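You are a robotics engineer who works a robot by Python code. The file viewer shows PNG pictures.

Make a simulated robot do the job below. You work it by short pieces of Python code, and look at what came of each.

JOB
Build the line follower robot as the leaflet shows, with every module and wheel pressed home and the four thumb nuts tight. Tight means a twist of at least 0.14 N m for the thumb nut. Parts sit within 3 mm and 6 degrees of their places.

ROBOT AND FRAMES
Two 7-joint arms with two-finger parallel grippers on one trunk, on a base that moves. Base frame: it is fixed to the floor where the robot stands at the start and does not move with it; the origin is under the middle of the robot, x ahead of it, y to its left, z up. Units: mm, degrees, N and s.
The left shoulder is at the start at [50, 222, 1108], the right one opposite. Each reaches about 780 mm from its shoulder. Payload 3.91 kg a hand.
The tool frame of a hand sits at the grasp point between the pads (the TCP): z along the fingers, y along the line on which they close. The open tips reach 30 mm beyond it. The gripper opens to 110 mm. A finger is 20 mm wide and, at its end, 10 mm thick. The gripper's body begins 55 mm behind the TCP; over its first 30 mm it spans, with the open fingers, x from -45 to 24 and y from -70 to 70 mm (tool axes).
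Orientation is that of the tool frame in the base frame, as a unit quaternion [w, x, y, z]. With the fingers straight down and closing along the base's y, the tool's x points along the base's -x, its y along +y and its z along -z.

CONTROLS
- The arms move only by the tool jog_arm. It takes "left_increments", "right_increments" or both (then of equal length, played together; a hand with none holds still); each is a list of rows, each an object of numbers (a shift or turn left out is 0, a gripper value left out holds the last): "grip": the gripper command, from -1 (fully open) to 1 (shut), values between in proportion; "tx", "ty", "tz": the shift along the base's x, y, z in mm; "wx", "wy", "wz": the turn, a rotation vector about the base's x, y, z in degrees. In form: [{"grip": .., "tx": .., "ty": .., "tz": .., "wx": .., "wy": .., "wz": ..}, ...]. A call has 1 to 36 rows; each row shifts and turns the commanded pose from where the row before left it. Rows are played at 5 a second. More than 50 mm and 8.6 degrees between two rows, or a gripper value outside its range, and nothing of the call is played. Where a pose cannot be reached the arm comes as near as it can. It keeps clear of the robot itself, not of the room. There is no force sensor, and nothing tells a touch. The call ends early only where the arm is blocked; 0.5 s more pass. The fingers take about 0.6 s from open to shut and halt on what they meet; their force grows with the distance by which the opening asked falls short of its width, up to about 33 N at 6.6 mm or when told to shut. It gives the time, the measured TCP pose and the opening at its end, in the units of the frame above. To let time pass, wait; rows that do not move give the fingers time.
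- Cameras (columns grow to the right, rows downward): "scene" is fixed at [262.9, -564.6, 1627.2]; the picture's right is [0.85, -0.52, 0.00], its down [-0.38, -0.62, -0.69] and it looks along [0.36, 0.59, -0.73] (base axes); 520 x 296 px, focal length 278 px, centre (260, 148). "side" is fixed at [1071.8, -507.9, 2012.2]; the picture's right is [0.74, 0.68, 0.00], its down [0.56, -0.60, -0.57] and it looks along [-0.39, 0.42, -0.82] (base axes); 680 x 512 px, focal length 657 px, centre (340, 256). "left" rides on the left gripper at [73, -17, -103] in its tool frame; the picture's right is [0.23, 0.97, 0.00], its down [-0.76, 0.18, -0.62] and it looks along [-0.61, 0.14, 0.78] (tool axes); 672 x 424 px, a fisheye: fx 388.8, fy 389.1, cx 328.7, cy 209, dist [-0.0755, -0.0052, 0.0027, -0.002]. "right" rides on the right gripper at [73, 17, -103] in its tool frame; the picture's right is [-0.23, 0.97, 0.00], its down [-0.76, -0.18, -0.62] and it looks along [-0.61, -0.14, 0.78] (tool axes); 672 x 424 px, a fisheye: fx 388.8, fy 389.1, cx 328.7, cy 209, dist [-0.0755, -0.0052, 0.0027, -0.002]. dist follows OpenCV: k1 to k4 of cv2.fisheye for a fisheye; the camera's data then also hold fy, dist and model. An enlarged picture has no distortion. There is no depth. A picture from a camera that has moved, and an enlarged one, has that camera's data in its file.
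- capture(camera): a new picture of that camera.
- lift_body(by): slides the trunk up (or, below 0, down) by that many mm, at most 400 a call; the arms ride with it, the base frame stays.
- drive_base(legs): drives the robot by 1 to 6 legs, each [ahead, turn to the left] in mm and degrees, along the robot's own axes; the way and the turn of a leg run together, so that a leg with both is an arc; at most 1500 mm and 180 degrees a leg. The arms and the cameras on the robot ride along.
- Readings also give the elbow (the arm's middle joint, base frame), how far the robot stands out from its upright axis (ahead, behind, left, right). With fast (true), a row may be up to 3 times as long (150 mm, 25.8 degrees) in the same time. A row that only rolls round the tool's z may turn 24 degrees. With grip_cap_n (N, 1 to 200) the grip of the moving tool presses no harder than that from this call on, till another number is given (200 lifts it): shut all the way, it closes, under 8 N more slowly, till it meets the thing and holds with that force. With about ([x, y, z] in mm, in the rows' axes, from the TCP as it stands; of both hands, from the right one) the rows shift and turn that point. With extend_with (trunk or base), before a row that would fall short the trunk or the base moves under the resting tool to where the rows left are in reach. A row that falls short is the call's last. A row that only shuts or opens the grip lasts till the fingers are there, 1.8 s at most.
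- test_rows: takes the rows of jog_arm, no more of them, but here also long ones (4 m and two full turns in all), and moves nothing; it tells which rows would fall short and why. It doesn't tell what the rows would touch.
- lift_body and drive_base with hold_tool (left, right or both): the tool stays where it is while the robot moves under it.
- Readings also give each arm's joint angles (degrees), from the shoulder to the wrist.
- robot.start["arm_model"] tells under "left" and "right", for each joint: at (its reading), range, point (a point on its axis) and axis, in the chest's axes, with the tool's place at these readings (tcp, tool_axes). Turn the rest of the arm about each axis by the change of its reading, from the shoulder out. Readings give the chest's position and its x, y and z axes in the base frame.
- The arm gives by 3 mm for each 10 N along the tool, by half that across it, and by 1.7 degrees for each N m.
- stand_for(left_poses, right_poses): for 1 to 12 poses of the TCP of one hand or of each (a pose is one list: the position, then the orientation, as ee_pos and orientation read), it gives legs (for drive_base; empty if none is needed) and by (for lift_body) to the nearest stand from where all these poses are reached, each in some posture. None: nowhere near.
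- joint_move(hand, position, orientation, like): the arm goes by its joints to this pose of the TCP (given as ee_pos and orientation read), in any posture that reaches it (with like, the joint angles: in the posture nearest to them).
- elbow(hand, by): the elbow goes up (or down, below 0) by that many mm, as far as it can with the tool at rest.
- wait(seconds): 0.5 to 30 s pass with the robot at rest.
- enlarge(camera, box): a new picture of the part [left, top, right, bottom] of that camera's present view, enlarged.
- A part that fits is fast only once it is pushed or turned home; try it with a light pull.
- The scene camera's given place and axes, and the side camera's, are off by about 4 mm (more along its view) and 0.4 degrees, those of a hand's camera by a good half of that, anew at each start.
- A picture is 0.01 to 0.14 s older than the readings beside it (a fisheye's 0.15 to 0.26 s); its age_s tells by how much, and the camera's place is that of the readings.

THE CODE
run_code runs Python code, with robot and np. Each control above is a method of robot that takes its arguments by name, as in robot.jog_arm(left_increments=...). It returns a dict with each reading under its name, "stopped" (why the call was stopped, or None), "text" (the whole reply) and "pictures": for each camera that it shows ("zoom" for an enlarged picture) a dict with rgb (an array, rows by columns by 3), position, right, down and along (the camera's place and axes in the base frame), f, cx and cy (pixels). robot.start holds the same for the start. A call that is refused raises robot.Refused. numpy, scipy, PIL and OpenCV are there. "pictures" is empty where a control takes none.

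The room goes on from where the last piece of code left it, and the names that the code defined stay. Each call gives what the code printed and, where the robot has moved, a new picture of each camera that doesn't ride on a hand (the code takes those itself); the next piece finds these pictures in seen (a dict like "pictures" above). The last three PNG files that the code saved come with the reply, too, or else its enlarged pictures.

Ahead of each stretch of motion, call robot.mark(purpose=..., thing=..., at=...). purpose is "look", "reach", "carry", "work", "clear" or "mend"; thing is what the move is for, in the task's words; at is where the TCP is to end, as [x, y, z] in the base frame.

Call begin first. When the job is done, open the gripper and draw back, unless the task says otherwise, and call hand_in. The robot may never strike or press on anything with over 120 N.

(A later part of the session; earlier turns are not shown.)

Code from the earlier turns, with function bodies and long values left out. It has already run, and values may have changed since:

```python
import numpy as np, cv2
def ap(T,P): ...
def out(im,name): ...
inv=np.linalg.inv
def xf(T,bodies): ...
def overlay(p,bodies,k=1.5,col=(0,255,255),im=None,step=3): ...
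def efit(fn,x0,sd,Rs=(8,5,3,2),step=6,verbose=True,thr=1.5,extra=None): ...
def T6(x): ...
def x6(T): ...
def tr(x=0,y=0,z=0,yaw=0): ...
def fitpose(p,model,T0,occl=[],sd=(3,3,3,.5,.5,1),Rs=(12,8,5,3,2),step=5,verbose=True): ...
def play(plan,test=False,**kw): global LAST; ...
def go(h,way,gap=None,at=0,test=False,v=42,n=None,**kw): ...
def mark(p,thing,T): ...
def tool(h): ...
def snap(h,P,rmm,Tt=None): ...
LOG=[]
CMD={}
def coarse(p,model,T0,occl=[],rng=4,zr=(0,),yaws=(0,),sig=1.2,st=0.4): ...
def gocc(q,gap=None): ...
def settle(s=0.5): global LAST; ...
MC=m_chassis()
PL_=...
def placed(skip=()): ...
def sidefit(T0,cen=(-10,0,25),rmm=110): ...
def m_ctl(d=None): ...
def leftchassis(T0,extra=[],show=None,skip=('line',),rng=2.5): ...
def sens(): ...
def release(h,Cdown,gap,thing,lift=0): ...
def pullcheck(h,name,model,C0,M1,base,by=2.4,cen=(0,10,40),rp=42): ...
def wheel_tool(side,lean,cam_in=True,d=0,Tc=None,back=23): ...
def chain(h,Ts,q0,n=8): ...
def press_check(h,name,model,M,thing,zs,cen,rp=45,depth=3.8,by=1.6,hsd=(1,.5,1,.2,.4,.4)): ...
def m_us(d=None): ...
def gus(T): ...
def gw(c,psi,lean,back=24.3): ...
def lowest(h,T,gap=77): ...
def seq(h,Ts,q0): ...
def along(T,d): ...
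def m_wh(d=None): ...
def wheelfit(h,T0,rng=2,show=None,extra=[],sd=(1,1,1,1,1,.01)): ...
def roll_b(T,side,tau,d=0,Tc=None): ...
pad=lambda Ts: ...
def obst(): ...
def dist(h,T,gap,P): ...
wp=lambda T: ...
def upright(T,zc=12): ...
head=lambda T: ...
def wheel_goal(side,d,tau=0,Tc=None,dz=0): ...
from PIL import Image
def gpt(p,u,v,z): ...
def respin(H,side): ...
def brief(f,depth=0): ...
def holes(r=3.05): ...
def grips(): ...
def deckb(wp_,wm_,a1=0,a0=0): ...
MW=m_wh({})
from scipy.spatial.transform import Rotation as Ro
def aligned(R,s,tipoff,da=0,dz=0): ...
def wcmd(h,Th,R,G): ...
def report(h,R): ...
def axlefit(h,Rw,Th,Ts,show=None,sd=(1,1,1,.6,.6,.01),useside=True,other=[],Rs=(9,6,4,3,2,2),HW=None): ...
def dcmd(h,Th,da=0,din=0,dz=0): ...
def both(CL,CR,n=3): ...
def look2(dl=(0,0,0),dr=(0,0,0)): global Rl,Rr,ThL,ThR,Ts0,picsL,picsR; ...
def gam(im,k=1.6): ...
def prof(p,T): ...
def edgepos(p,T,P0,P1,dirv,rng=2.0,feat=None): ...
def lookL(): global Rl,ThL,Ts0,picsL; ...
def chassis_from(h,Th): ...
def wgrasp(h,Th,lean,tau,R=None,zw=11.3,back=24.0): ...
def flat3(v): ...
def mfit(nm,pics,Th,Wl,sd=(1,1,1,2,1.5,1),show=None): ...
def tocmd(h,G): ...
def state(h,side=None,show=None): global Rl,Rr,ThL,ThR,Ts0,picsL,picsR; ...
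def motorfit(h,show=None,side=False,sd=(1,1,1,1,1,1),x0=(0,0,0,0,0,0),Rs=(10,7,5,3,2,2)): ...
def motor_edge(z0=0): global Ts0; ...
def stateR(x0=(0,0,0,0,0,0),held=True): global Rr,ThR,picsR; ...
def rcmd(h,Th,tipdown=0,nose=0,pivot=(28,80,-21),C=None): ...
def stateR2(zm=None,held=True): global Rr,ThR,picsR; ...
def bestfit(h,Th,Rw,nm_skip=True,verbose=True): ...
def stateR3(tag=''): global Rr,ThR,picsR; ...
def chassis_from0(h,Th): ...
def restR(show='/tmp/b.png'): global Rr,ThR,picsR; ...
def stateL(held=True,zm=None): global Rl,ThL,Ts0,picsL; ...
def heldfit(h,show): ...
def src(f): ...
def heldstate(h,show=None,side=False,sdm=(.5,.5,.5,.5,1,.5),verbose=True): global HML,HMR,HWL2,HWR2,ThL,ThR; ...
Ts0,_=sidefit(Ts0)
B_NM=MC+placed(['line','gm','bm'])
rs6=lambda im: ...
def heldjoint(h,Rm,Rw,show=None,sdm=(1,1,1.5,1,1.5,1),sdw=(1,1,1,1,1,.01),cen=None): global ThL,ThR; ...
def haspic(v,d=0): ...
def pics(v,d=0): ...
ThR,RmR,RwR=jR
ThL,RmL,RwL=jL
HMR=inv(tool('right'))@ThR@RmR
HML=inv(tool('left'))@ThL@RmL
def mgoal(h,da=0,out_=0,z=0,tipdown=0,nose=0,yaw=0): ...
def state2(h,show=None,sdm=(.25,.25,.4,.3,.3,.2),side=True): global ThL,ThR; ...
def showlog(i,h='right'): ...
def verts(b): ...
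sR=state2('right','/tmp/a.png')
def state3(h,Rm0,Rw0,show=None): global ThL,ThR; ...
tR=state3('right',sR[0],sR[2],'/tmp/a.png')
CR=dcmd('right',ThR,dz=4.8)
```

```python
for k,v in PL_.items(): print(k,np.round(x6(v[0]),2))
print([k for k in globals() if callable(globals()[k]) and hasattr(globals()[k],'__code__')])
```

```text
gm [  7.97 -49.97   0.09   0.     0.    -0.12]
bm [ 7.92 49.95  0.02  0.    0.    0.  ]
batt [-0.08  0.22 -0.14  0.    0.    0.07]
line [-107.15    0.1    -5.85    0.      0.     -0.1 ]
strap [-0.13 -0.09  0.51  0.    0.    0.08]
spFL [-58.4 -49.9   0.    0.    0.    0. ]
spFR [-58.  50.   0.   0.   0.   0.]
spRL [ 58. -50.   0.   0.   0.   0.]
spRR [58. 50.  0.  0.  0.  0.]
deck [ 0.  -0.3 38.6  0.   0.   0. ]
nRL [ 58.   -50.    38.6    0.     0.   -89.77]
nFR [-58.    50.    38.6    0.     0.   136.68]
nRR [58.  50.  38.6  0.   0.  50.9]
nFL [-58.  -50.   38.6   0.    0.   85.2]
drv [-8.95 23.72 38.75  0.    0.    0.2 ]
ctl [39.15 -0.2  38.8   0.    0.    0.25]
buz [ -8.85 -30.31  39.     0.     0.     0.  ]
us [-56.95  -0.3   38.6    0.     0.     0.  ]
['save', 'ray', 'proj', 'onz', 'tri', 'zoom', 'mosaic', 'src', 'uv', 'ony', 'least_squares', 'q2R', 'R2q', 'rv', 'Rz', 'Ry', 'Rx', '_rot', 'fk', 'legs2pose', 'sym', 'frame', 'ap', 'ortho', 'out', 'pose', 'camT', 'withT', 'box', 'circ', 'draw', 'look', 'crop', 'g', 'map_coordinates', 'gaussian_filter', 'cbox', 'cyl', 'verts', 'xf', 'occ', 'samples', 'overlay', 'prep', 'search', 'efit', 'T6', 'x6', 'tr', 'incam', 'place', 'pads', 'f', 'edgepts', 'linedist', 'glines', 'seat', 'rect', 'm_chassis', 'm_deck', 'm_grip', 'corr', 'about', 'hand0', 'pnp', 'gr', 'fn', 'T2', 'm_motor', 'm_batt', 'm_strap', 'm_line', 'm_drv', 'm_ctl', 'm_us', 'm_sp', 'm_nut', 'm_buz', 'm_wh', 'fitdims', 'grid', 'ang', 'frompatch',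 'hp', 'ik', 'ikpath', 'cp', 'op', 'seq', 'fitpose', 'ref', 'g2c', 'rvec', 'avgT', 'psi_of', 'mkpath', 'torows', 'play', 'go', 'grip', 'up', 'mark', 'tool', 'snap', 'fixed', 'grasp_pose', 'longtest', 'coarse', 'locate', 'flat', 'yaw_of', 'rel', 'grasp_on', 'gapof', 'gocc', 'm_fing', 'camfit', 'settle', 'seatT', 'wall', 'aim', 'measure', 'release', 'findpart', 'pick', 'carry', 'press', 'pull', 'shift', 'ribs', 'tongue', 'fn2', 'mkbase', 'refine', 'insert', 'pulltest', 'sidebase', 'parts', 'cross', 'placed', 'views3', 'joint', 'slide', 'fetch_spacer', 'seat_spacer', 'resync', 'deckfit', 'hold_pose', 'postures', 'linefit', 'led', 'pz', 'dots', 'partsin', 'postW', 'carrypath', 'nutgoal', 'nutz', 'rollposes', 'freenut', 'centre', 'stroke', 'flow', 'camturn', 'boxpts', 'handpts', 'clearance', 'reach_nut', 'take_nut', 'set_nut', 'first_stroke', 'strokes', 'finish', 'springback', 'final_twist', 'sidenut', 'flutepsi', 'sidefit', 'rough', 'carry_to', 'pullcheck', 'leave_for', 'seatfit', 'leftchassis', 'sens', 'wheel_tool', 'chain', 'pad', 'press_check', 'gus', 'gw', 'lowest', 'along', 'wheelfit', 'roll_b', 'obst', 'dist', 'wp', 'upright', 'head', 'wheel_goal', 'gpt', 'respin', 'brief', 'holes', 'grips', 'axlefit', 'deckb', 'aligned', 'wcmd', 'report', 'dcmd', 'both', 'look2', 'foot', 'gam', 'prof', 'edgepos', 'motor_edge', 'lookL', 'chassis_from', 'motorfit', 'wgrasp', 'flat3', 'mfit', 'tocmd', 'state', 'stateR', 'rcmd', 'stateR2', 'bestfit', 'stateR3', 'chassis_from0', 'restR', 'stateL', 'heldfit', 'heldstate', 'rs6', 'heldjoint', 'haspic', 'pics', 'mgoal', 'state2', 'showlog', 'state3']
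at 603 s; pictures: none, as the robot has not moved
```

```python
def showlog2(i):
    s=''
    for h in ('left','right'):
        C,r=LOG[i][0][h],LOG[i][1]; sg=1 if h=='left' else -1
        p=np.array(r[h+'_ee_pos']); q=r[h+'_orientation']; R=Ro.from_quat([q[1],q[2],q[3],q[0]]).as_matrix()
        Q=Ts0[:3,:3].T; c=ap(inv(Ts0),C[:3,3]); o=Q@(p-C[:3,3]); w=Q@np.degrees(Ro.from_matrix(R@C[:3,:3].T).as_rotvec())
        tilt=np.degrees(np.arcsin(C[2,0]))
        s+=' %s %5.1f %6.1f %5.1f t%5.2f o%5.1f%5.1f%5.1f w%5.1f%5.1f g%4.1f'%(h[0],*c,tilt,*o,w[0],w[1],r[h+'_finger_gap'])
    print(i,'%.0f'%r['time_s'],s)
for i in range(len(LOG)-52,len(LOG)): showlog2(i)
```

```text
174 519  l -32.8 -169.9  33.0 t25.00 o -1.0 -0.3  0.3 w -0.0 -0.0 g63.3 r 137.5 -417.2  12.3 t55.00 o -0.9  0.5 -0.7 w  0.2 -0.4 g63.6
175 523  l  22.4  106.6  36.1 t24.09 o  0.2 -0.7  0.7 w  0.0 -0.0 g63.3 r  82.7 -195.8  37.0 t-35.00 o  1.1 -0.2 -3.6 w  0.0  0.0 g63.6
176 524  l  22.4  106.6  36.1 t24.09 o -0.1 -0.7  1.1 w  0.0 -0.0 g63.3 r  82.6 -195.8  32.1 t-35.00 o -0.5 -0.7 -0.6 w -0.0 -0.1 g63.6
177 525  l  22.4  106.6  36.1 t24.09 o -0.9 -1.2  1.8 w  0.0 -0.0 g63.3 r  82.6 -195.8  30.3 t-35.00 o -0.2  0.0  0.6 w -0.0 -0.1 g63.6
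178 529  l  22.4  106.6  36.1 t24.09 o -0.8 -1.1  1.7 w  0.0 -0.0 g63.3 r 108.9 -204.6  33.3 t25.00 o -0.9 -0.4  0.3 w  0.6 -0.0 g73.3
179 530  l  22.4  106.6  36.1 t24.09 o -0.7 -1.1  1.6 w  0.0 -0.0 g63.3 r 108.9 -204.6  33.3 t25.00 o -1.0 -0.3  0.4 w  0.3 -0.3 g63.3
180 534  l  21.3   98.0  29.3 t23.93 o  0.4  0.8  1.9 w -0.1 -0.2 g63.3 r  27.6 -122.0  37.6 t25.02 o -1.5  1.5 -0.1 w  0.1 -0.4 g63.3
181 535  l  21.3   98.0  29.3 t23.93 o  0.4  0.7  1.9 w -0.1 -0.2 g63.3 r  27.1 -113.4  32.5 t25.33 o -0.3  1.5  1.2 w -0.2 -0.5 g63.3
182 537  l  21.6   90.4  29.3 t23.93 o  0.3  2.2  1.1 w  0.0 -0.0 g63.3 r  26.7 -106.9  32.5 t25.33 o -0.5  0.5  1.9 w -0.3 -0.5 g63.3
183 538  l  21.6   89.6  28.5 t23.93 o  0.1  1.2  2.8 w  0.0 -0.0 g63.3 r  26.5 -106.2  31.6 t25.33 o -0.5 -0.0  1.1 w -0.3 -0.5 g63.3
184 539  l  21.6   87.6  29.4 t23.93 o  0.0  3.4  1.6 w  0.1 -0.2 g63.3 r  26.5 -104.1  32.5 t25.33 o -0.9 -0.3  1.6 w -0.3 -0.5 g63.3
185 540  l  21.6   85.6  29.8 t23.93 o  0.3  4.5  0.8 w  0.1 -0.2 g63.3 r  26.5 -102.1  32.7 t25.33 o -1.4  0.2  0.7 w -0.3 -0.5 g63.3
186 542  l  21.6   80.6  29.8 t23.93 o -0.2  2.3  0.4 w  0.0 -0.2 g63.3 r  26.6 -100.0  32.7 t25.33 o -1.1 -0.2 -0.7 w -0.6 -0.4 g63.3
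187 543  l  21.6   80.1  29.8 t23.93 o -1.0  1.0  2.4 w  0.0 -0.2 g63.3 r  26.6  -97.0  32.7 t25.33 o  0.3 -2.2  0.8 w -0.6 -0.4 g63.3
188 544  l  21.6   79.3  29.8 t23.93 o -0.9  2.2  2.4 w  0.0 -0.2 g63.3 r  26.6  -96.2  32.7 t25.33 o  0.2 -2.5  0.8 w -0.7 -0.5 g63.3
189 545  l  21.6   82.7  29.8 t23.93 o  0.2  0.3  1.4 w -0.3 -0.2 g63.3 r  26.6 -100.2  32.7 t25.33 o  0.6  2.3  1.3 w -0.4 -0.6 g63.3
190 546  l  21.6   83.3  29.8 t23.93 o  0.3 -0.1  1.4 w -0.5 -0.3 g63.3 r  26.6 -100.8  32.7 t25.33 o -1.0  1.2 -0.1 w -0.1 -0.5 g63.3
191 548  l  21.6   83.3  29.8 t23.93 o  0.3 -0.0  1.4 w -0.5 -0.3 g63.3 r  26.6 -100.8  32.7 t25.33 o -1.2  0.5  0.2 w -0.1 -0.5 g74.2
192 549  l  21.6   87.3  29.8 t23.93 o  1.2 -2.9  0.4 w -0.7  0.0 g63.3 r  26.6 -100.8  32.7 t25.33 o -1.1  0.7  0.6 w  0.0 -0.6 g74.2
193 550  l  21.6   90.3  29.8 t23.93 o  0.8 -1.2  0.6 w -0.5  0.0 g63.3 r  26.6 -100.8  32.7 t25.33 o -1.2  0.8  0.6 w  0.0 -0.6 g74.2
194 553  l  21.6  107.3  29.7 t23.93 o  1.0 -0.6 -0.4 w -0.0 -0.1 g76.7 r  26.6 -113.8  32.7 t25.33 o -0.9  0.7  0.0 w  0.0 -0.6 g74.2
195 554  l  22.1   91.7  30.9 t31.65 o  1.3 -0.6  0.1 w  0.1  0.2 g76.7 r  27.1  -98.0  31.3 t33.02 o  0.7  0.3 -1.2 w -0.4 -0.5 g74.2
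196 558  l  22.1   91.7  30.9 t31.65 o  1.3 -0.5  0.1 w  0.1  0.2 g76.7 r  27.2  -98.0  33.9 t33.02 o -0.5  2.0 -0.8 w -0.5 -0.5 g64.2
197 560  l  22.1   91.7  30.9 t31.65 o  1.2 -0.4  0.3 w  0.1  0.2 g76.7 r  27.1  -98.0  30.1 t33.02 o  1.2  1.6  0.4 w  0.3 -0.6 g63.0
198 561  l  22.1   91.7  30.9 t31.65 o  1.1 -0.8  0.4 w  0.1  0.2 g76.7 r  27.1  -98.0  28.5 t33.02 o  1.1  1.5  1.5 w  0.2 -0.5 g63.0
199 562  l  22.1   91.7  30.9 t31.65 o  1.0 -0.6  0.5 w  0.1  0.2 g76.7 r  27.1  -98.0  26.9 t33.02 o -0.5  2.1  3.4 w  0.6 -0.6 g63.0
200 563  l  22.1   91.7  30.9 t31.65 o  1.0 -0.6  0.4 w  0.1  0.2 g76.7 r  27.0  -97.3  27.1 t32.22 o  0.2  0.8  3.3 w  0.4 -0.3 g63.0
201 565  l  22.1   91.7  30.9 t31.65 o  1.4 -0.1  1.1 w  0.1  0.2 g76.7 r  27.5  -97.7  38.7 t32.52 o -1.3  0.7 -0.4 w -0.3 -0.5 g63.0
202 566  l  22.1   91.7  30.9 t31.65 o  0.9 -0.1  1.3 w  0.1  0.2 g76.7 r  27.5  -97.6  33.7 t32.52 o -1.1  1.2 -1.3 w -0.1 -0.4 g63.0
203 568  l  22.1   91.7  30.9 t31.65 o  0.8 -0.4  1.6 w  0.1  0.2 g76.7 r  27.4  -97.6  29.6 t32.52 o  0.7  2.6  1.5 w  0.0 -0.6 g63.0
204 569  l  22.1   91.7  30.9 t31.65 o  0.5 -0.3  1.6 w  0.1  0.2 g76.7 r  27.4  -97.6  27.8 t32.07 o -0.8  1.7  2.1 w  0.6 -0.3 g63.0
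205 570  l  22.1   91.7  30.9 t31.65 o  0.6 -0.5  1.7 w  0.1  0.2 g76.7 r  27.3  -97.7  26.5 t31.67 o -0.8  1.9  3.6 w  0.8 -0.2 g63.0
206 572  l  22.1   91.7  30.9 t31.65 o  0.8 -0.2  1.4 w  0.1  0.2 g76.7 r  27.4  -97.9  30.9 t32.72 o -0.0  1.5  0.1 w -0.1 -0.2 g63.0
207 572  l  22.1   91.7  30.9 t31.65 o  0.8 -0.2  1.5 w  0.1  0.2 g76.7 r  27.4  -97.9  30.9 t32.72 o -0.0  1.5  0.1 w -0.1 -0.2 g63.7
208 574  l  22.1   91.7  30.9 t31.65 o  0.9 -0.1  1.4 w  0.1  0.2 g76.7 r  27.4  -97.7  33.6 t32.12 o -1.3  0.6 -2.0 w -0.1 -0.2 g63.9
209 576  l  22.1   91.7  30.9 t31.65 o  0.9 -0.1  1.4 w  0.1  0.2 g76.7 r  27.4  -97.3  34.4 t32.12 o -0.9  1.3 -1.2 w -0.2 -0.2 g63.5
210 577  l  22.1   91.7  30.9 t31.65 o  0.7 -0.3  1.6 w  0.1  0.2 g76.7 r  27.4  -97.4  31.8 t32.12 o -0.1  0.5  0.1 w  0.0 -0.6 g63.5
211 578  l  22.1   91.7  30.9 t31.65 o  0.7 -0.3  1.5 w  0.1  0.2 g76.7 r  27.4  -97.2  30.4 t31.87 o  0.7 -0.4  1.5 w  0.5 -0.4 g63.5
212 580  l  22.1   91.7  30.9 t31.65 o  0.6 -0.6  1.8 w  0.2  0.2 g76.7 r  27.3  -96.4  28.0 t30.92 o  0.6 -0.7  4.4 w  0.8  0.1 g63.5
213 582  l  22.1   91.7  30.9 t31.65 o  0.8 -0.2  1.5 w  0.1  0.2 g76.7 r  27.4  -97.4  31.4 t32.92 o -0.3  2.0 -2.1 w -0.3 -0.6 g72.1
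214 583  l  22.1   91.7  30.9 t31.65 o  0.8 -0.3  1.4 w  0.1  0.2 g76.7 r  27.1  -97.4  31.4 t32.92 o  0.1  2.0 -1.8 w -0.3 -0.6 g64.2
215 585  l  22.1   91.7  30.9 t31.65 o  0.8 -0.2  1.4 w  0.1  0.2 g76.7 r  27.1  -96.7  33.1 t32.17 o  1.2  1.4 -1.9 w  0.0 -0.4 g64.2
216 587  l  22.1   91.7  30.9 t31.65 o  0.8 -0.2  1.3 w  0.1  0.2 g64.4 r  27.1  -96.7  33.1 t32.17 o  1.2  1.4 -2.0 w  0.0 -0.4 g64.2
217 589  l  22.1   90.9  32.6 t30.91 o  1.4  0.4  0.1 w -0.1  0.1 g64.4 r  27.1  -96.7  33.1 t32.17 o  1.3  1.4 -2.0 w  0.0 -0.4 g64.2
218 592  l  22.3  122.0  63.8 t30.91 o -0.2  1.2  0.3 w -0.1  0.1 g63.7 r  27.5 -127.6  65.5 t32.17 o  0.1 -0.1 -0.6 w -0.1 -0.5 g63.5
219 595  l  21.6   90.5  40.2 t29.43 o  1.9  0.7  0.1 w -0.1  0.0 g63.7 r  27.2  -96.3  41.3 t31.54 o -1.0  0.2 -1.7 w  0.1 -0.5 g63.5
220 596  l  20.5   90.0  39.3 t29.49 o  0.8  1.7  0.8 w -0.1 -0.1 g63.7 r  27.4  -96.3  34.4 t31.51 o -1.2  0.7 -1.0 w  0.0 -0.4 g63.5
221 597  l  20.5   90.0  39.3 t29.49 o  0.7  1.4  0.8 w -0.1 -0.1 g63.7 r  27.7  -96.5  32.0 t31.51 o -0.1  0.0  0.3 w  0.2 -0.3 g63.5
222 598  l  20.5   90.0  39.3 t29.49 o  0.6  1.1  0.8 w -0.1 -0.1 g63.7 r  27.4  -96.3  30.4 t31.01 o -0.2 -0.1  1.7 w  0.6 -0.5 g63.5
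223 600  l  20.5   90.0  39.3 t29.49 o  0.6 -0.8  0.5 w -0.1 -0.1 g63.7 r  27.4  -96.2  29.1 t30.51 o -1.0 -0.4  1.5 w  0.7 -0.2 g63.5
224 601  l  20.5   90.0  39.3 t29.49 o  0.6 -0.7  0.4 w -0.1 -0.1 g63.7 r  27.4  -96.2  29.1 t30.51 o -0.3  1.2  0.8 w  0.5 -0.5 g64.3
225 602  l  20.5   90.0  39.3 t29.49 o  0.9 -0.6  0.2 w -0.1 -0.1 g63.7 r  27.4  -96.2  33.9 t30.51 o  0.0  0.9 -1.5 w -0.2 -0.3 g64.4
at 603 s; pictures: none, as the robot has not moved
```

```python
names=[(k,haspic(v)) for k,v in list(globals().items()) if haspic(v)]
ALLP=[];seen_=set()
for k,n in names:
    for j,p in enumerate(pics(globals()[k])):
        if id(p['rgb']) in seen_: continue
        seen_.add(id(p['rgb'])); ALLP.append((k,j,p))
print(len(ALLP))
th=[]
for i,(k,j,p) in enumerate(ALLP[:96]):
    im=np.array(Image.fromarray(p['rgb']).resize((200,170))).copy()
    cv2.putText(im,'%d %s%d'%(i,k,j),(3,14),0,0.5,(0,255,255),1); th.append(im)
while len(th)%12: th.append(np.zeros_like(th[0]))
out(np.vstack([np.hstack(th[i:i+12]) for i in range(0,len(th),12)]),'/tmp/a.png')
```

```text
122
at 603 s; pictures: none, as the robot has not moved
```

View /tmp/a.png

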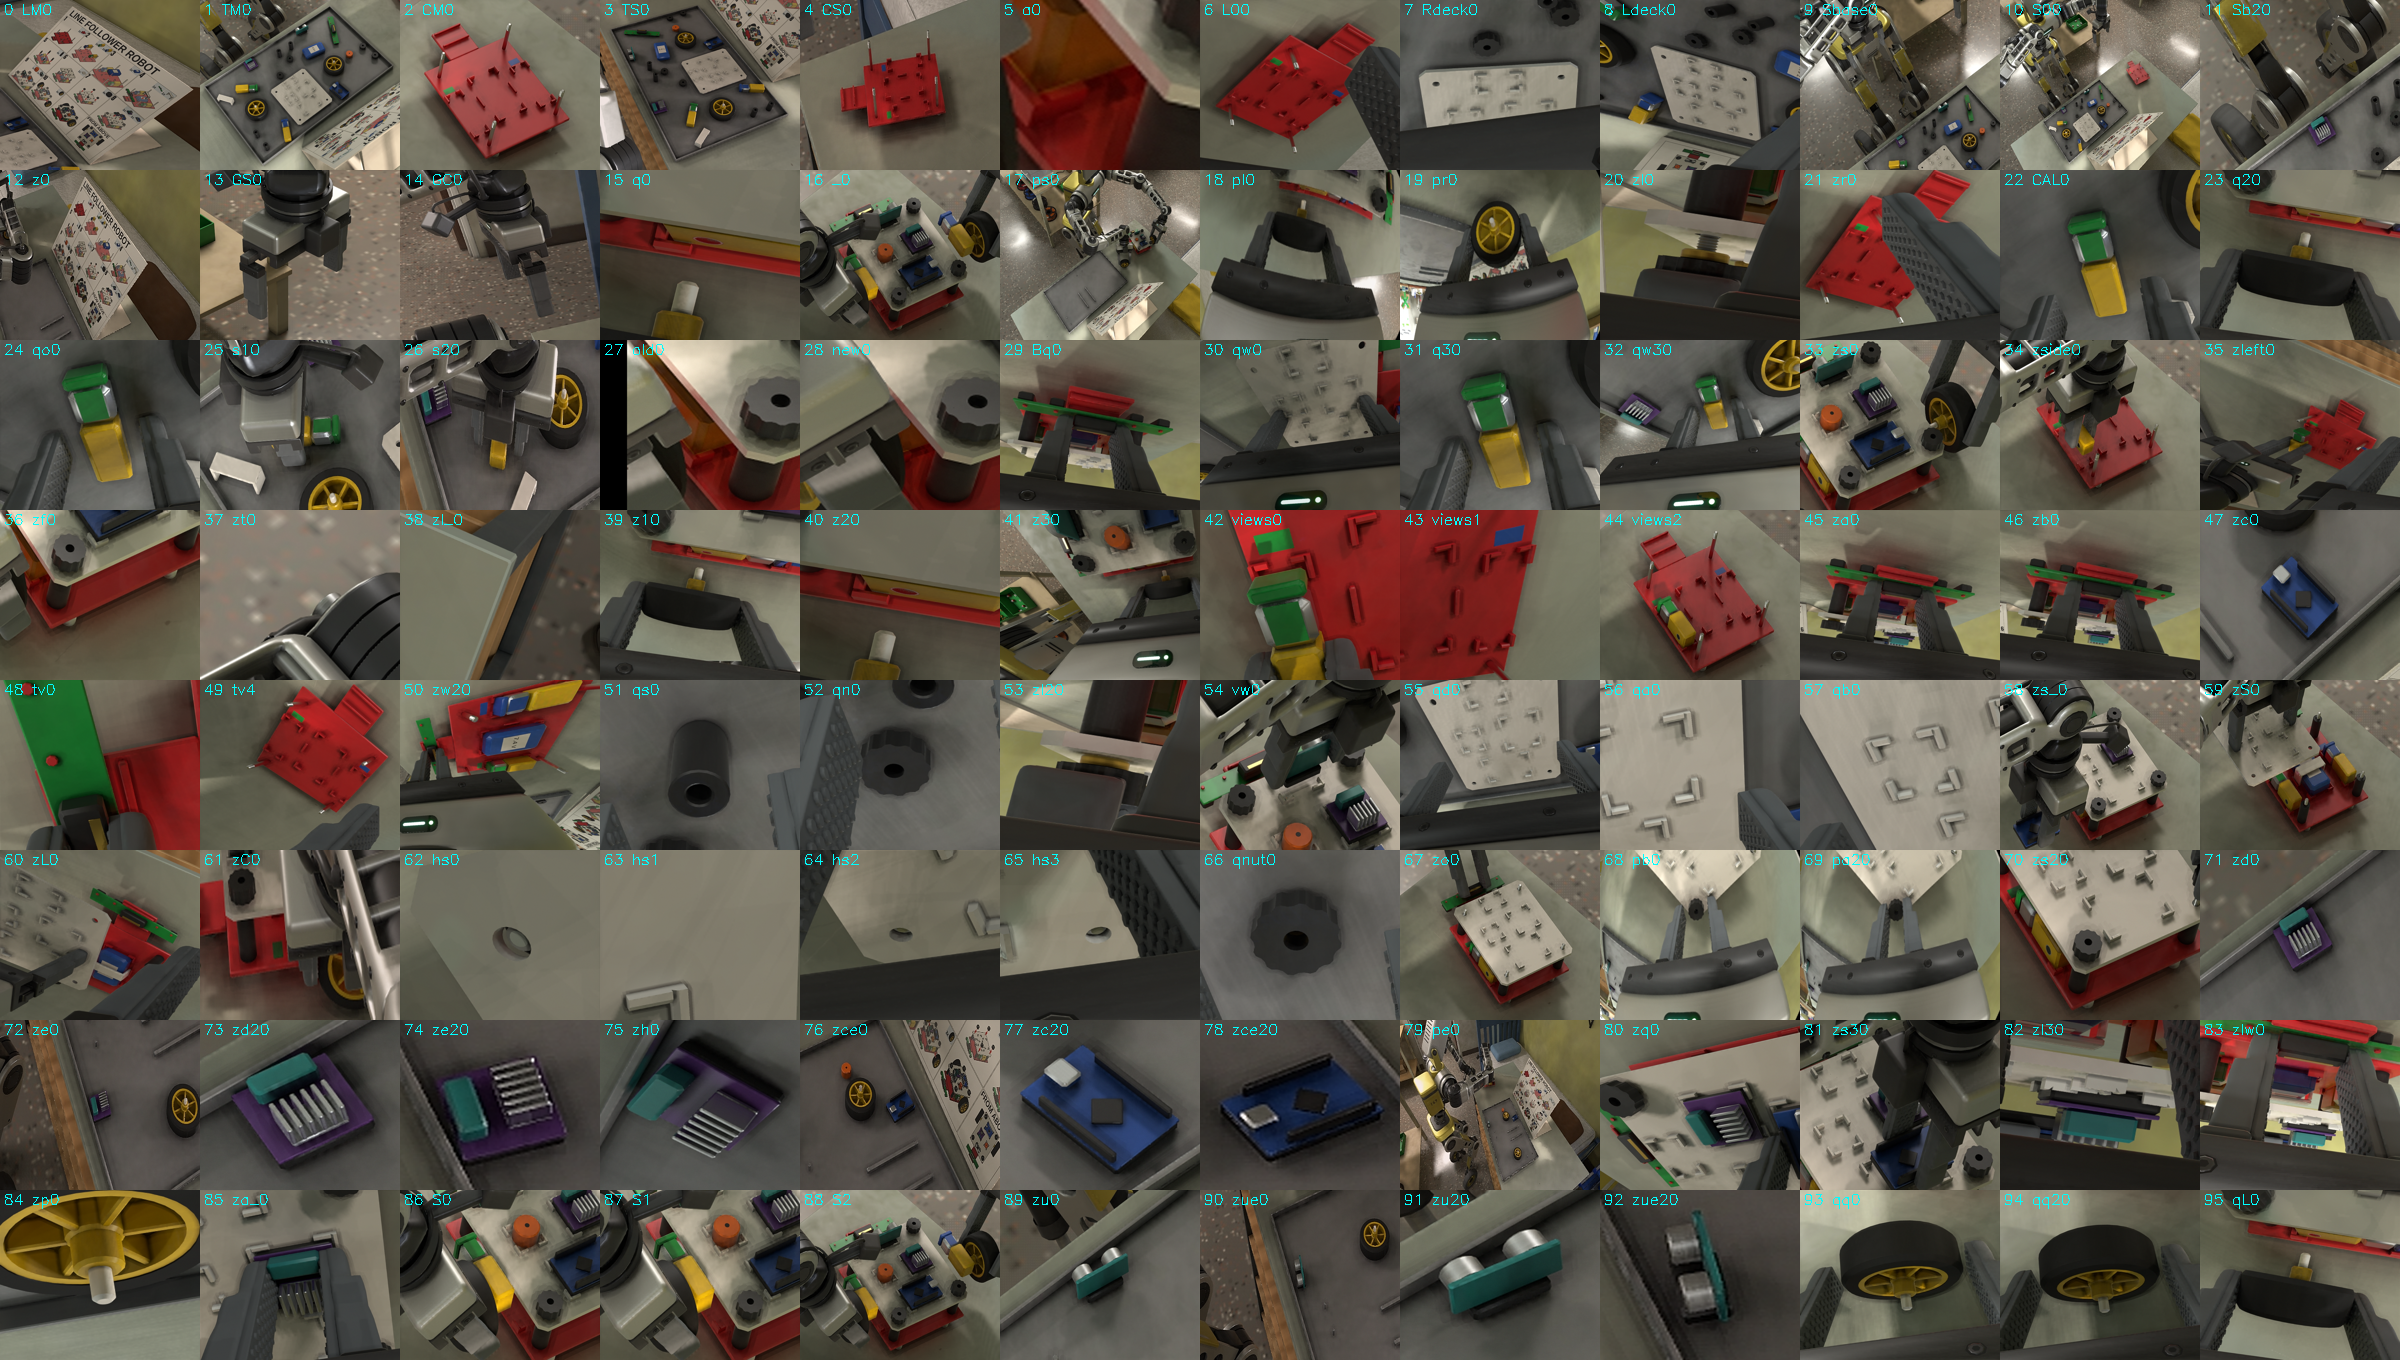

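```python
res=[]
def fitold(p,nm,parts_,Tg):
    s=1 if nm=='bm' else -1
    B0=MC+placed([k for k in PL_ if k not in parts_])
    N=T6([8,s*49.96,0,0,0,0]); Mm=PL_[nm][1]
    best=None
    T=coarse(p,B0+xf(N,Mm),Tg,[],25,(-6,-3,0,3,6)); T=coarse(p,B0+xf(N,Mm),T,[],5,(-2,-1,0,1,2))
    T=fitpose(p,B0+xf(N,Mm),T,[],sd=(3,3,1,.5,.5,2),Rs=(10,7,5,3,2,2),verbose=False)
    fn=lambda x:[(p,xf(T@T6(x[:6]),B0+xf(N@T6(x[6:]),Mm)))]
    x=efit(fn,np.zeros(12),[1,1,1,.4,.4,.4,.3,.3,.3,2,2,2],Rs=(6,4,3,2,2),step=2)
    print(nm,'chassis',np.round(x6(T),1),'motor',np.round(x[6:],2))
    res.append(np.array(Image.fromarray(overlay(p,fn(x)[0][1],k=1.5)).resize((800,700))))
fitold(ALLP[44][2],'gm',[],Ts0)
fitold(ALLP[59][2],'bm',['gm','batt','strap','spFL','spFR','spRL','spRR'],Ts0)
fitold(ALLP[50][2],'bm',['gm','batt'],Ts0)
out(np.hstack(res),'/tmp/a.png')
```

```text
fit [(4728, 4946, 0.27)] sd [0.24 0.24 0.42 0.05 0.04 0.02 0.16 0.16 0.24 0.44 0.26 0.18]
gm chassis [676.9 363.8 841.    0.1  -0.3 -20.2] motor [-0.02 -0.15 -0.07 -0.98 -0.42 -0.09]
  fit [(4353, 5559, 0.49)] sd [0.32 0.32 0.55 0.07 0.07 0.04 0.16 0.19 0.24 0.48 0.31 0.26]
bm chassis [680.  382.3 836.3   0.4  -0.3 -20.7] motor [ 0.07  0.04 -0.02 -0.49 -0.36  0.16]
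  fit [(5562, 6111, 0.38)] sd [0.04 0.03 0.06 0.05 0.04 0.02 0.17 0.06 0.18 0.19 0.18 0.08]
bm chassis [675.9 364.8 841.4   0.5   0.9 -20.3] motor [-0.1   0.15  0.1   0.25  0.1  -0.15]
at 603 s; pictures: none, as the robot has not moved
```

View /tmp/a.png

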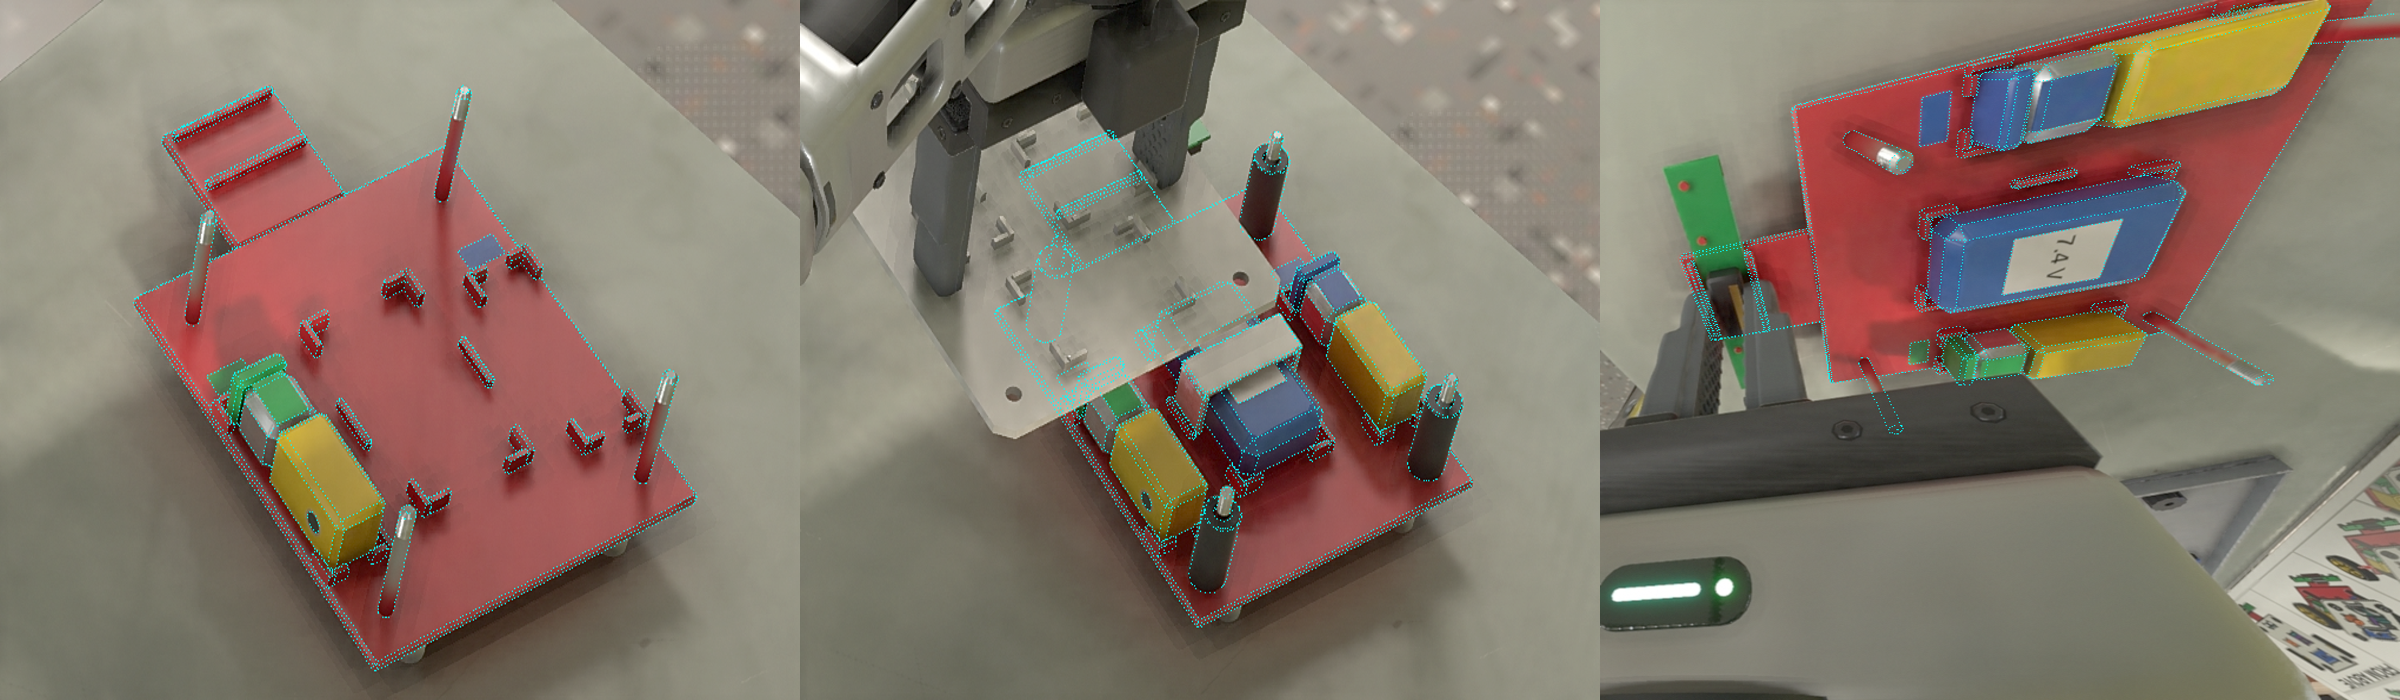

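```python
sL=state2('left','/tmp/b.png')
```

```text
left fitted: da -0.20 out -1.10 z 8.20 | tipdown 0.11 nose 0.26 yaw 0.14
left rigid : da -0.10 out -1.05 z 7.86 | tipdown 0.23 nose 0.17 yaw 0.18
   wheel on motor [-0.01  0.03  0.01 -0.14 -0.04] TCP [21.89 91.72 40.56] cmd [738.64 457.89 880.22] chassis [685.37 379.96 839.45   0.2   -0.06 -21.93]
at 603 s; pictures: b.png
```

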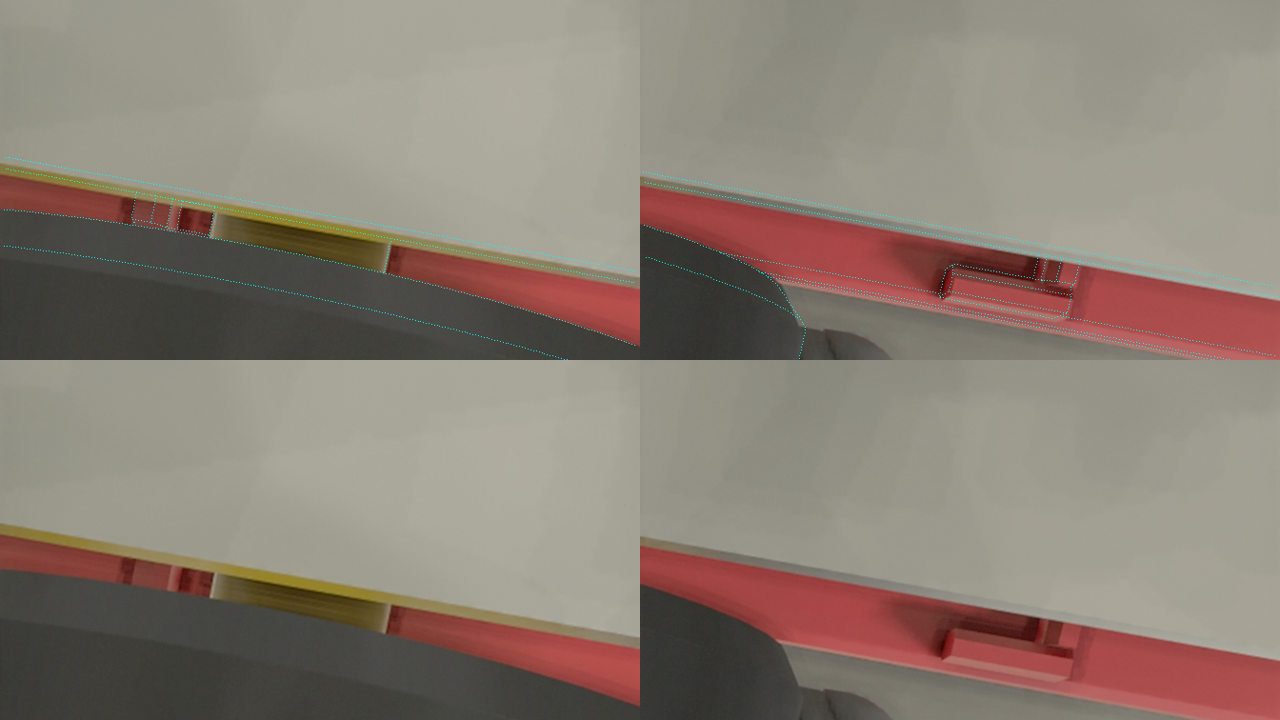

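```python
Rcur=sL[1]
way=[wcmd('left',ThL,Rcur,mgoal('left',out_=0.05,z=z,tipdown=.05,nose=.05,da=0.05)) for z in (6.8,4.5,2.3)]
mark('mend','left motor into its cradle',way[-1])
play({'left':(way,{})}); settle()
sL=state2('left','/tmp/b.png')
```

```text
t=603.8 left cmd [739.41 458.86 874.5 ] psi 67.6 off [1.  0.2 0.8] [-0.  -0.2  0.6] gap 63.7 J [  86   12 -100   40  -49   72 -111]
left fitted: da 0.19 out -0.13 z 2.45 | tipdown 0.31 nose 0.35 yaw 0.15
left rigid : da 0.25 out -0.31 z 2.37 | tipdown 0.20 nose 0.22 yaw 0.16
   wheel on motor [-0.03  0.05  0.09 -0.1  -0.04] TCP [22.23 92.48 35.05] cmd [739.41 458.86 874.5 ] chassis [685.59 381.19 839.83   0.27  -0.02 -21.8 ]
at 604 s; pictures: scene, side, b.png
```

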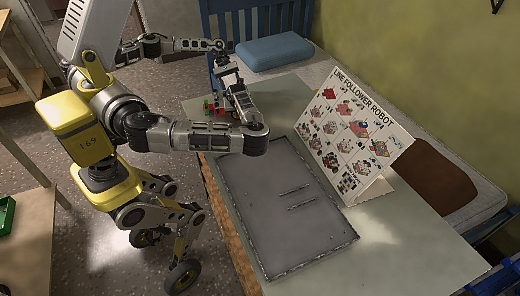

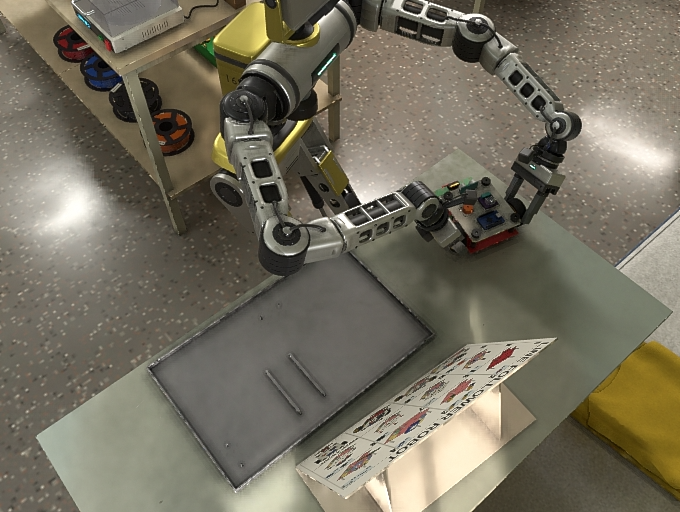

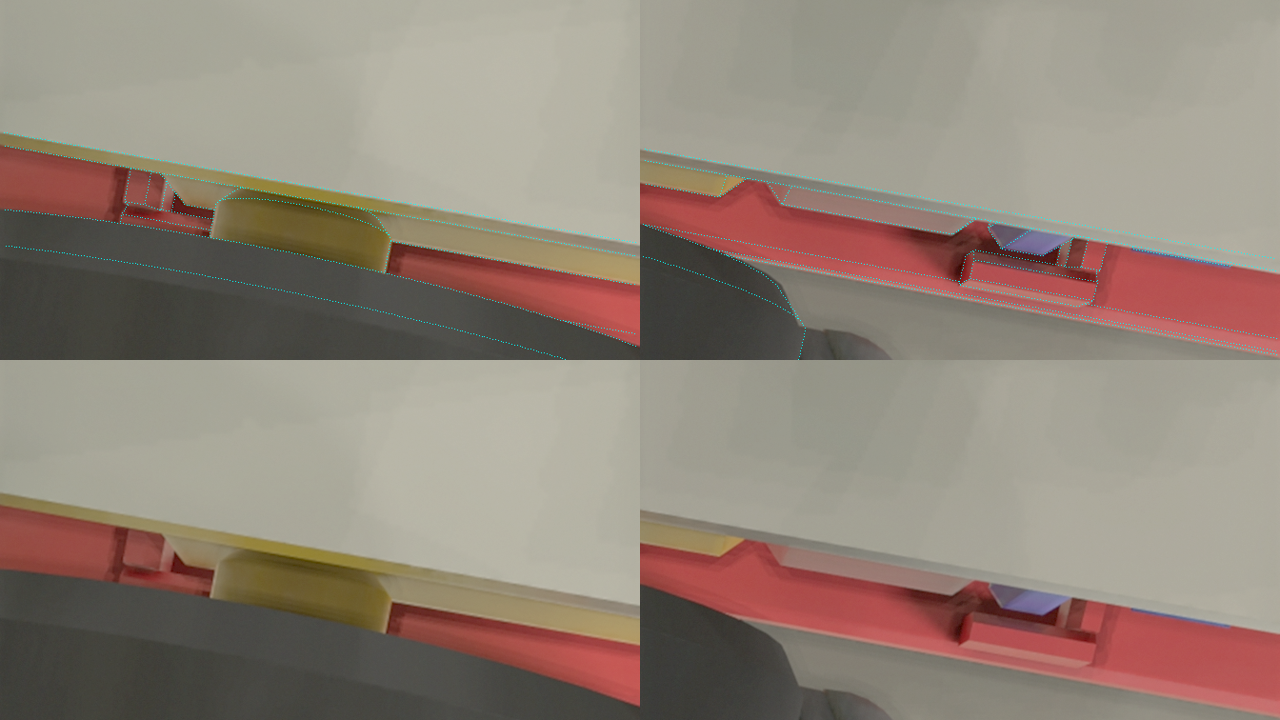

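```python
REF={}
def setref(h,Rm):
    Th=ThL if h=='left' else ThR
    REF[h]=dict(C=CMD[h].copy(),Th=Th.copy(),Hm=inv(Th)@tool(h),Rm=Rm.copy())
def lcmd(h,G,F=0,cop=(0,0)):
    """command that holds the motor at G (chassis frame) while an upward force F acts at its centre (+cop: rear, outward)"""
    s=1 if h=='left' else -1; r=REF[h]; Hn=G@inv(r['Rm'])@r['Hm']; t=Hn[:3,2]; f=np.array([0,0,F])
    d=0.15*f+0.15*(t@f)*t; w=1.7e-3*np.cross(ap(G,(cop[0],s*cop[1],0))-Hn[:3,3],f)
    Hn=Hn.copy(); Hn[:3,3]-=d; Hn[:3,:3]=Ro.from_rotvec(np.radians(-w)).as_matrix()@Hn[:3,:3]
    Q=r['Th'][:3,:3]; C=r['C'].copy(); C[:3,3]+=Q@(Hn[:3,3]-r['Hm'][:3,3]); C[:3,:3]=Q@Hn[:3,:3]@r['Hm'][:3,:3].T@Q.T@C[:3,:3]; return C
def load(h,Rm,Hm=None):
    s=1 if h=='left' else -1; r=REF[h]; Q=r['Th'][:3,:3]; C=CMD[h]
    if Hm is None: Hm=inv(ThL if s>0 else ThR)@tool(h)
    p=r['Hm'][:3,3]+Q.T@(C[:3,3]-r['C'][:3,3]); R=Q.T@C[:3,:3]@r['C'][:3,:3].T@Q@r['Hm'][:3,:3]
    d=Hm[:3,3]-p; w=np.degrees(Ro.from_matrix(Hm[:3,:3]@R.T).as_rotvec()); t=Hm[:3,2]
    f=np.linalg.solve(0.15*np.eye(3)+0.15*np.outer(t,t),d); M=w/1.7-np.cross(Rm[:3,3]-Hm[:3,3],f)/1000
    print('   give',np.round(d,2),np.round(w,2),'force',np.round(f,1),'moment about the motor',np.round(M,2))
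def mid(s_):
    A,B=s_[0],s_[1]; G=A.copy(); G[:3,:3]=Ro.from_matrix([A[:3,:3],B[:3,:3]]).mean().as_matrix(); return G
setref('left',mid(sL))
C1=lcmd('left',mgoal('left',z=0.9),0); C2=lcmd('left',mgoal('left',z=0.6),6)
mark('work','press the left motor home',C2)
play({'left':([C1,C2],{})}); settle()
sL=state2('left','/tmp/b.png'); load('left',sL[0]); Ts0,_=sidefit(Ts0)
```

```text
t=604.9 left cmd [739.59 458.64 870.88] psi 67.4 off [1.  1.3 3.1] [-0.3  0.2  0.2] gap 63.7 J [  85   11 -100   38  -49   73 -112]
left fitted: da -0.11 out -0.24 z 0.55 | tipdown 0.20 nose -0.25 yaw -0.12
left rigid : da -0.06 out -0.39 z 0.50 | tipdown 0.05 nose -0.26 yaw -0.15
   wheel on motor [-0.05  0.04  0.04 -0.06 -0.07] TCP [22.42 92.4  32.96] cmd [739.59 458.64 870.88] chassis [685.31 381.32 839.55   0.2    0.   -22.1 ]
   give [-0.07  0.07  1.52] [-0.33  0.34 -0.15] force [ 0.5 -1.8  6.6] moment about the motor [ 0.15  0.12 -0.14]
  fit [(2584, 2798, 0.4)] sd [0.13 0.13 0.19 0.08 0.05 0.05]
side [686.6  382.51 840.44   0.07  -0.46 -22.01]
at 605 s; pictures: scene, side, b.png
```

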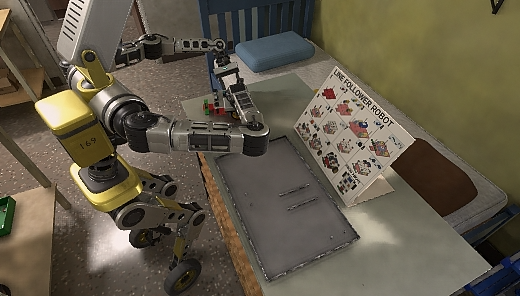

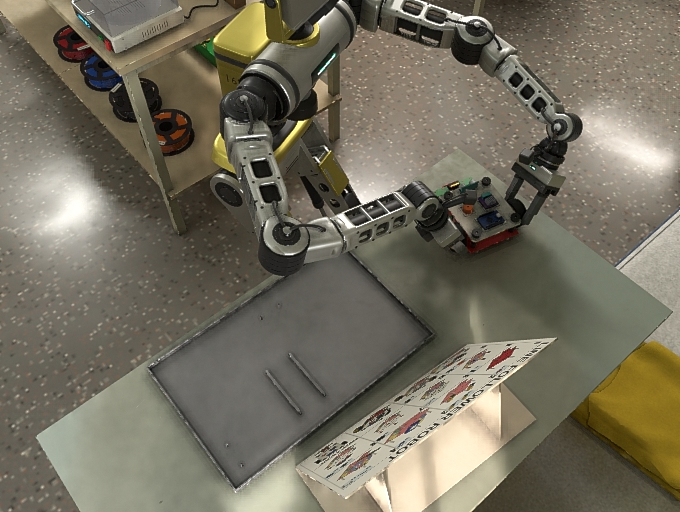

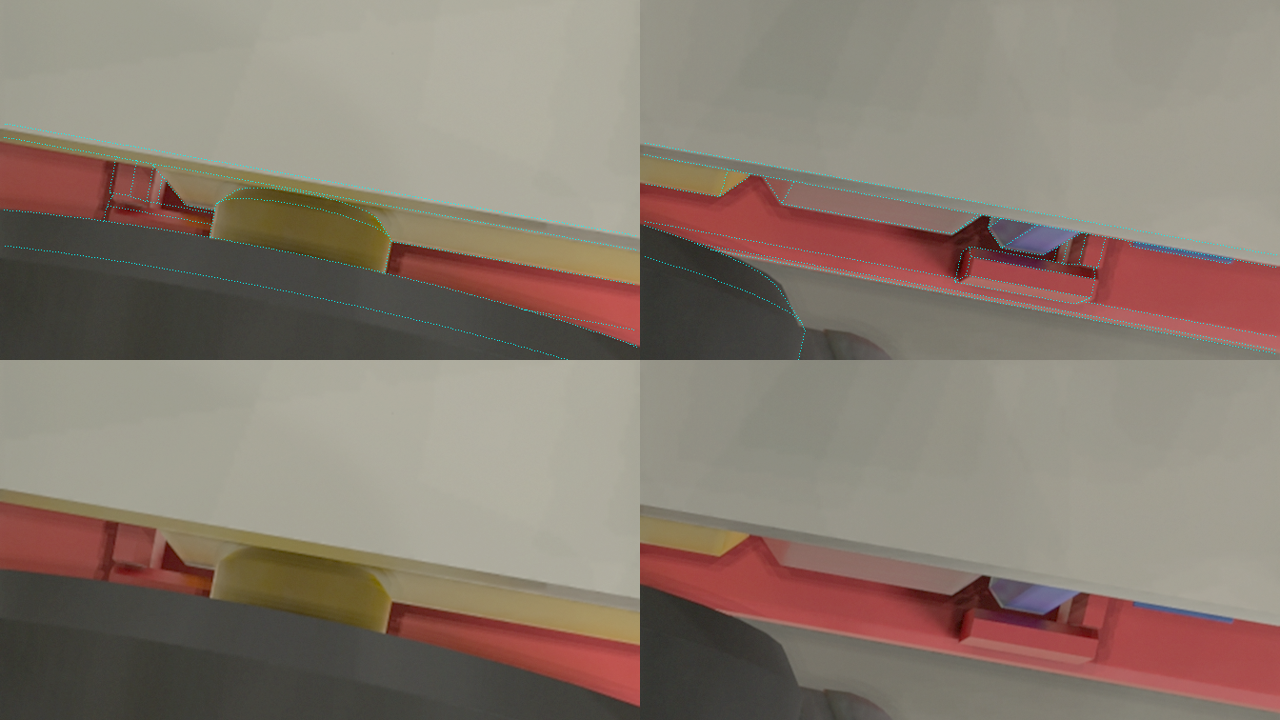

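```python
C2=lcmd('left',mgoal('left',z=0.45,out_=-0.1,nose=0.15,tipdown=-0.05,yaw=0.05),11)
go('left',[C2],n=2); settle()
sL=state2('left','/tmp/b.png'); load('left',sL[0]); Ts0,_=sidefit(Ts0)
```

```text
t=606.2 left cmd [739.48 458.28 869.48] psi 67.4 off [0.5 0.6 2.1] [-0.6 -0.1  0.4] gap 63.7 J [  85   12 -100   40  -50   72 -112]
left fitted: da -0.19 out -0.35 z -0.35 | tipdown 0.24 nose 0.32 yaw 0.04
left rigid : da -0.13 out -0.49 z -0.39 | tipdown 0.11 nose 0.32 yaw 0.01
   wheel on motor [-0.04  0.04  0.05 -0.08 -0.06] TCP [21.9  92.31 32.25] cmd [739.48 458.28 869.48] chassis [685.01 380.65 839.24   0.18   0.04 -22.16]
   give [-0.61  0.36  2.22] [-0.58  0.03 -0.04] force [-2.4 -1.3  8.9] moment about the motor [ 0.08 -0.18  0.06]
  fit [(2616, 2836, 0.39)] sd [0.13 0.13 0.19 0.08 0.05 0.05]
side [686.56 382.32 840.45   0.07  -0.48 -22.08]
at 607 s; pictures: scene, side, b.png
```

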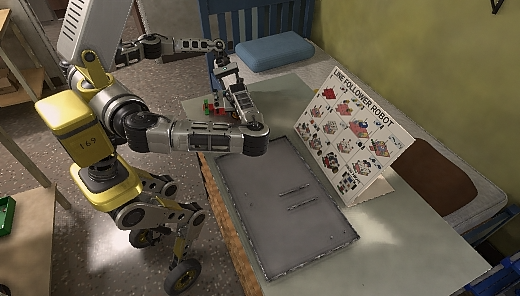

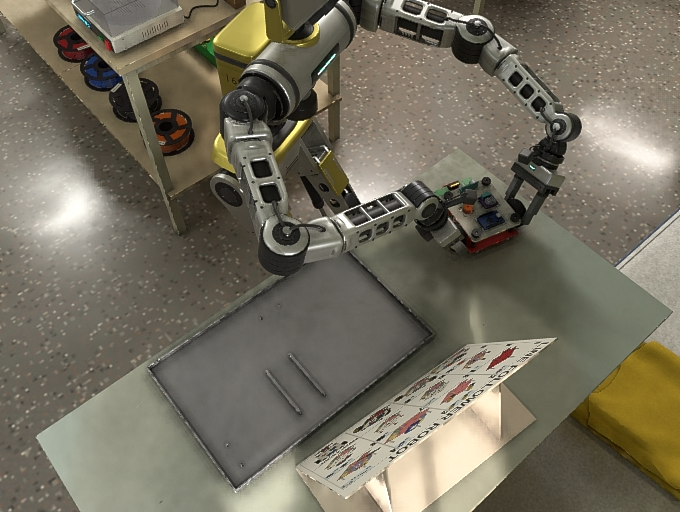

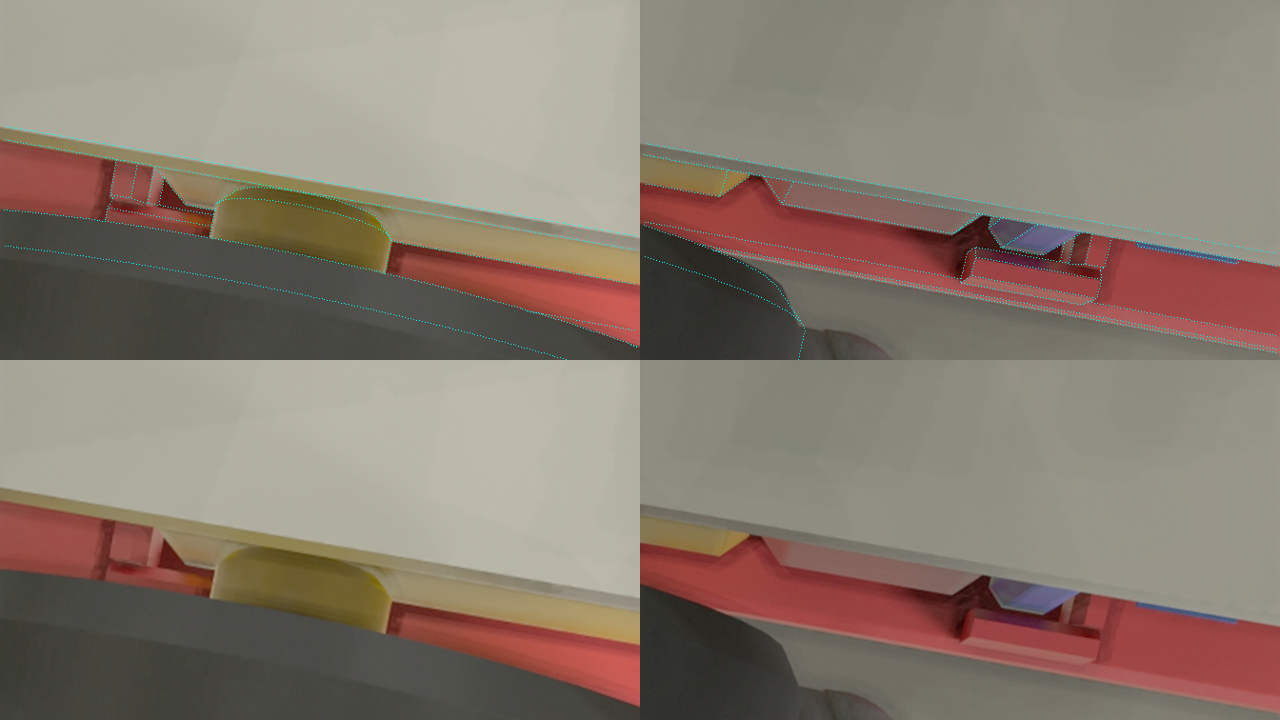

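```python
sLclick=sL; G0=mid(sL)
def tiltG(h,G,deg):
    s=1 if h=='left' else -1; P=tr([0,-s*40,-22.4]) if False else T6([0,-s*40,-22.4,0,0,0])
    return P@T6([0,0,0,s*deg,0,0])@inv(P)@G
way=[lcmd('left',G0,4.5),lcmd('left',G0,0),lcmd('left',tiltG('left',G0,0.5),-1.5),lcmd('left',tiltG('left',G0,1.0),-1.5)]
mark('work','light pull on the left motor',way[-1])
play({'left':(way,{})}); settle()
Tside,_=sidefit(Ts0)
sL=state2('left','/tmp/b.png')
```

```text
t=607.8 left cmd [738.68 457.98 874.32] psi 67.2 off [ 0.3  1.2 -0. ] [-0.1  0.   0.4] gap 63.7 J [  86   12 -101   41  -50   72 -111]
  fit [(2579, 2814, 0.39)] sd [0.13 0.13 0.19 0.08 0.05 0.05]
side [686.37 382.38 840.45   0.09  -0.44 -22.  ]
left fitted: da -0.53 out -0.12 z 1.15 | tipdown 0.92 nose 0.24 yaw 0.06
left rigid : da -0.46 out -0.29 z 1.10 | tipdown 0.82 nose 0.11 yaw 0.08
   wheel on motor [-0.03  0.04  0.07 -0.06 -0.04] TCP [21.64 92.12 34.22] cmd [738.68 457.98 874.32] chassis [684.25 381.19 839.86   0.26  -0.02 -22.07]
at 608 s; pictures: scene, side, b.png
```

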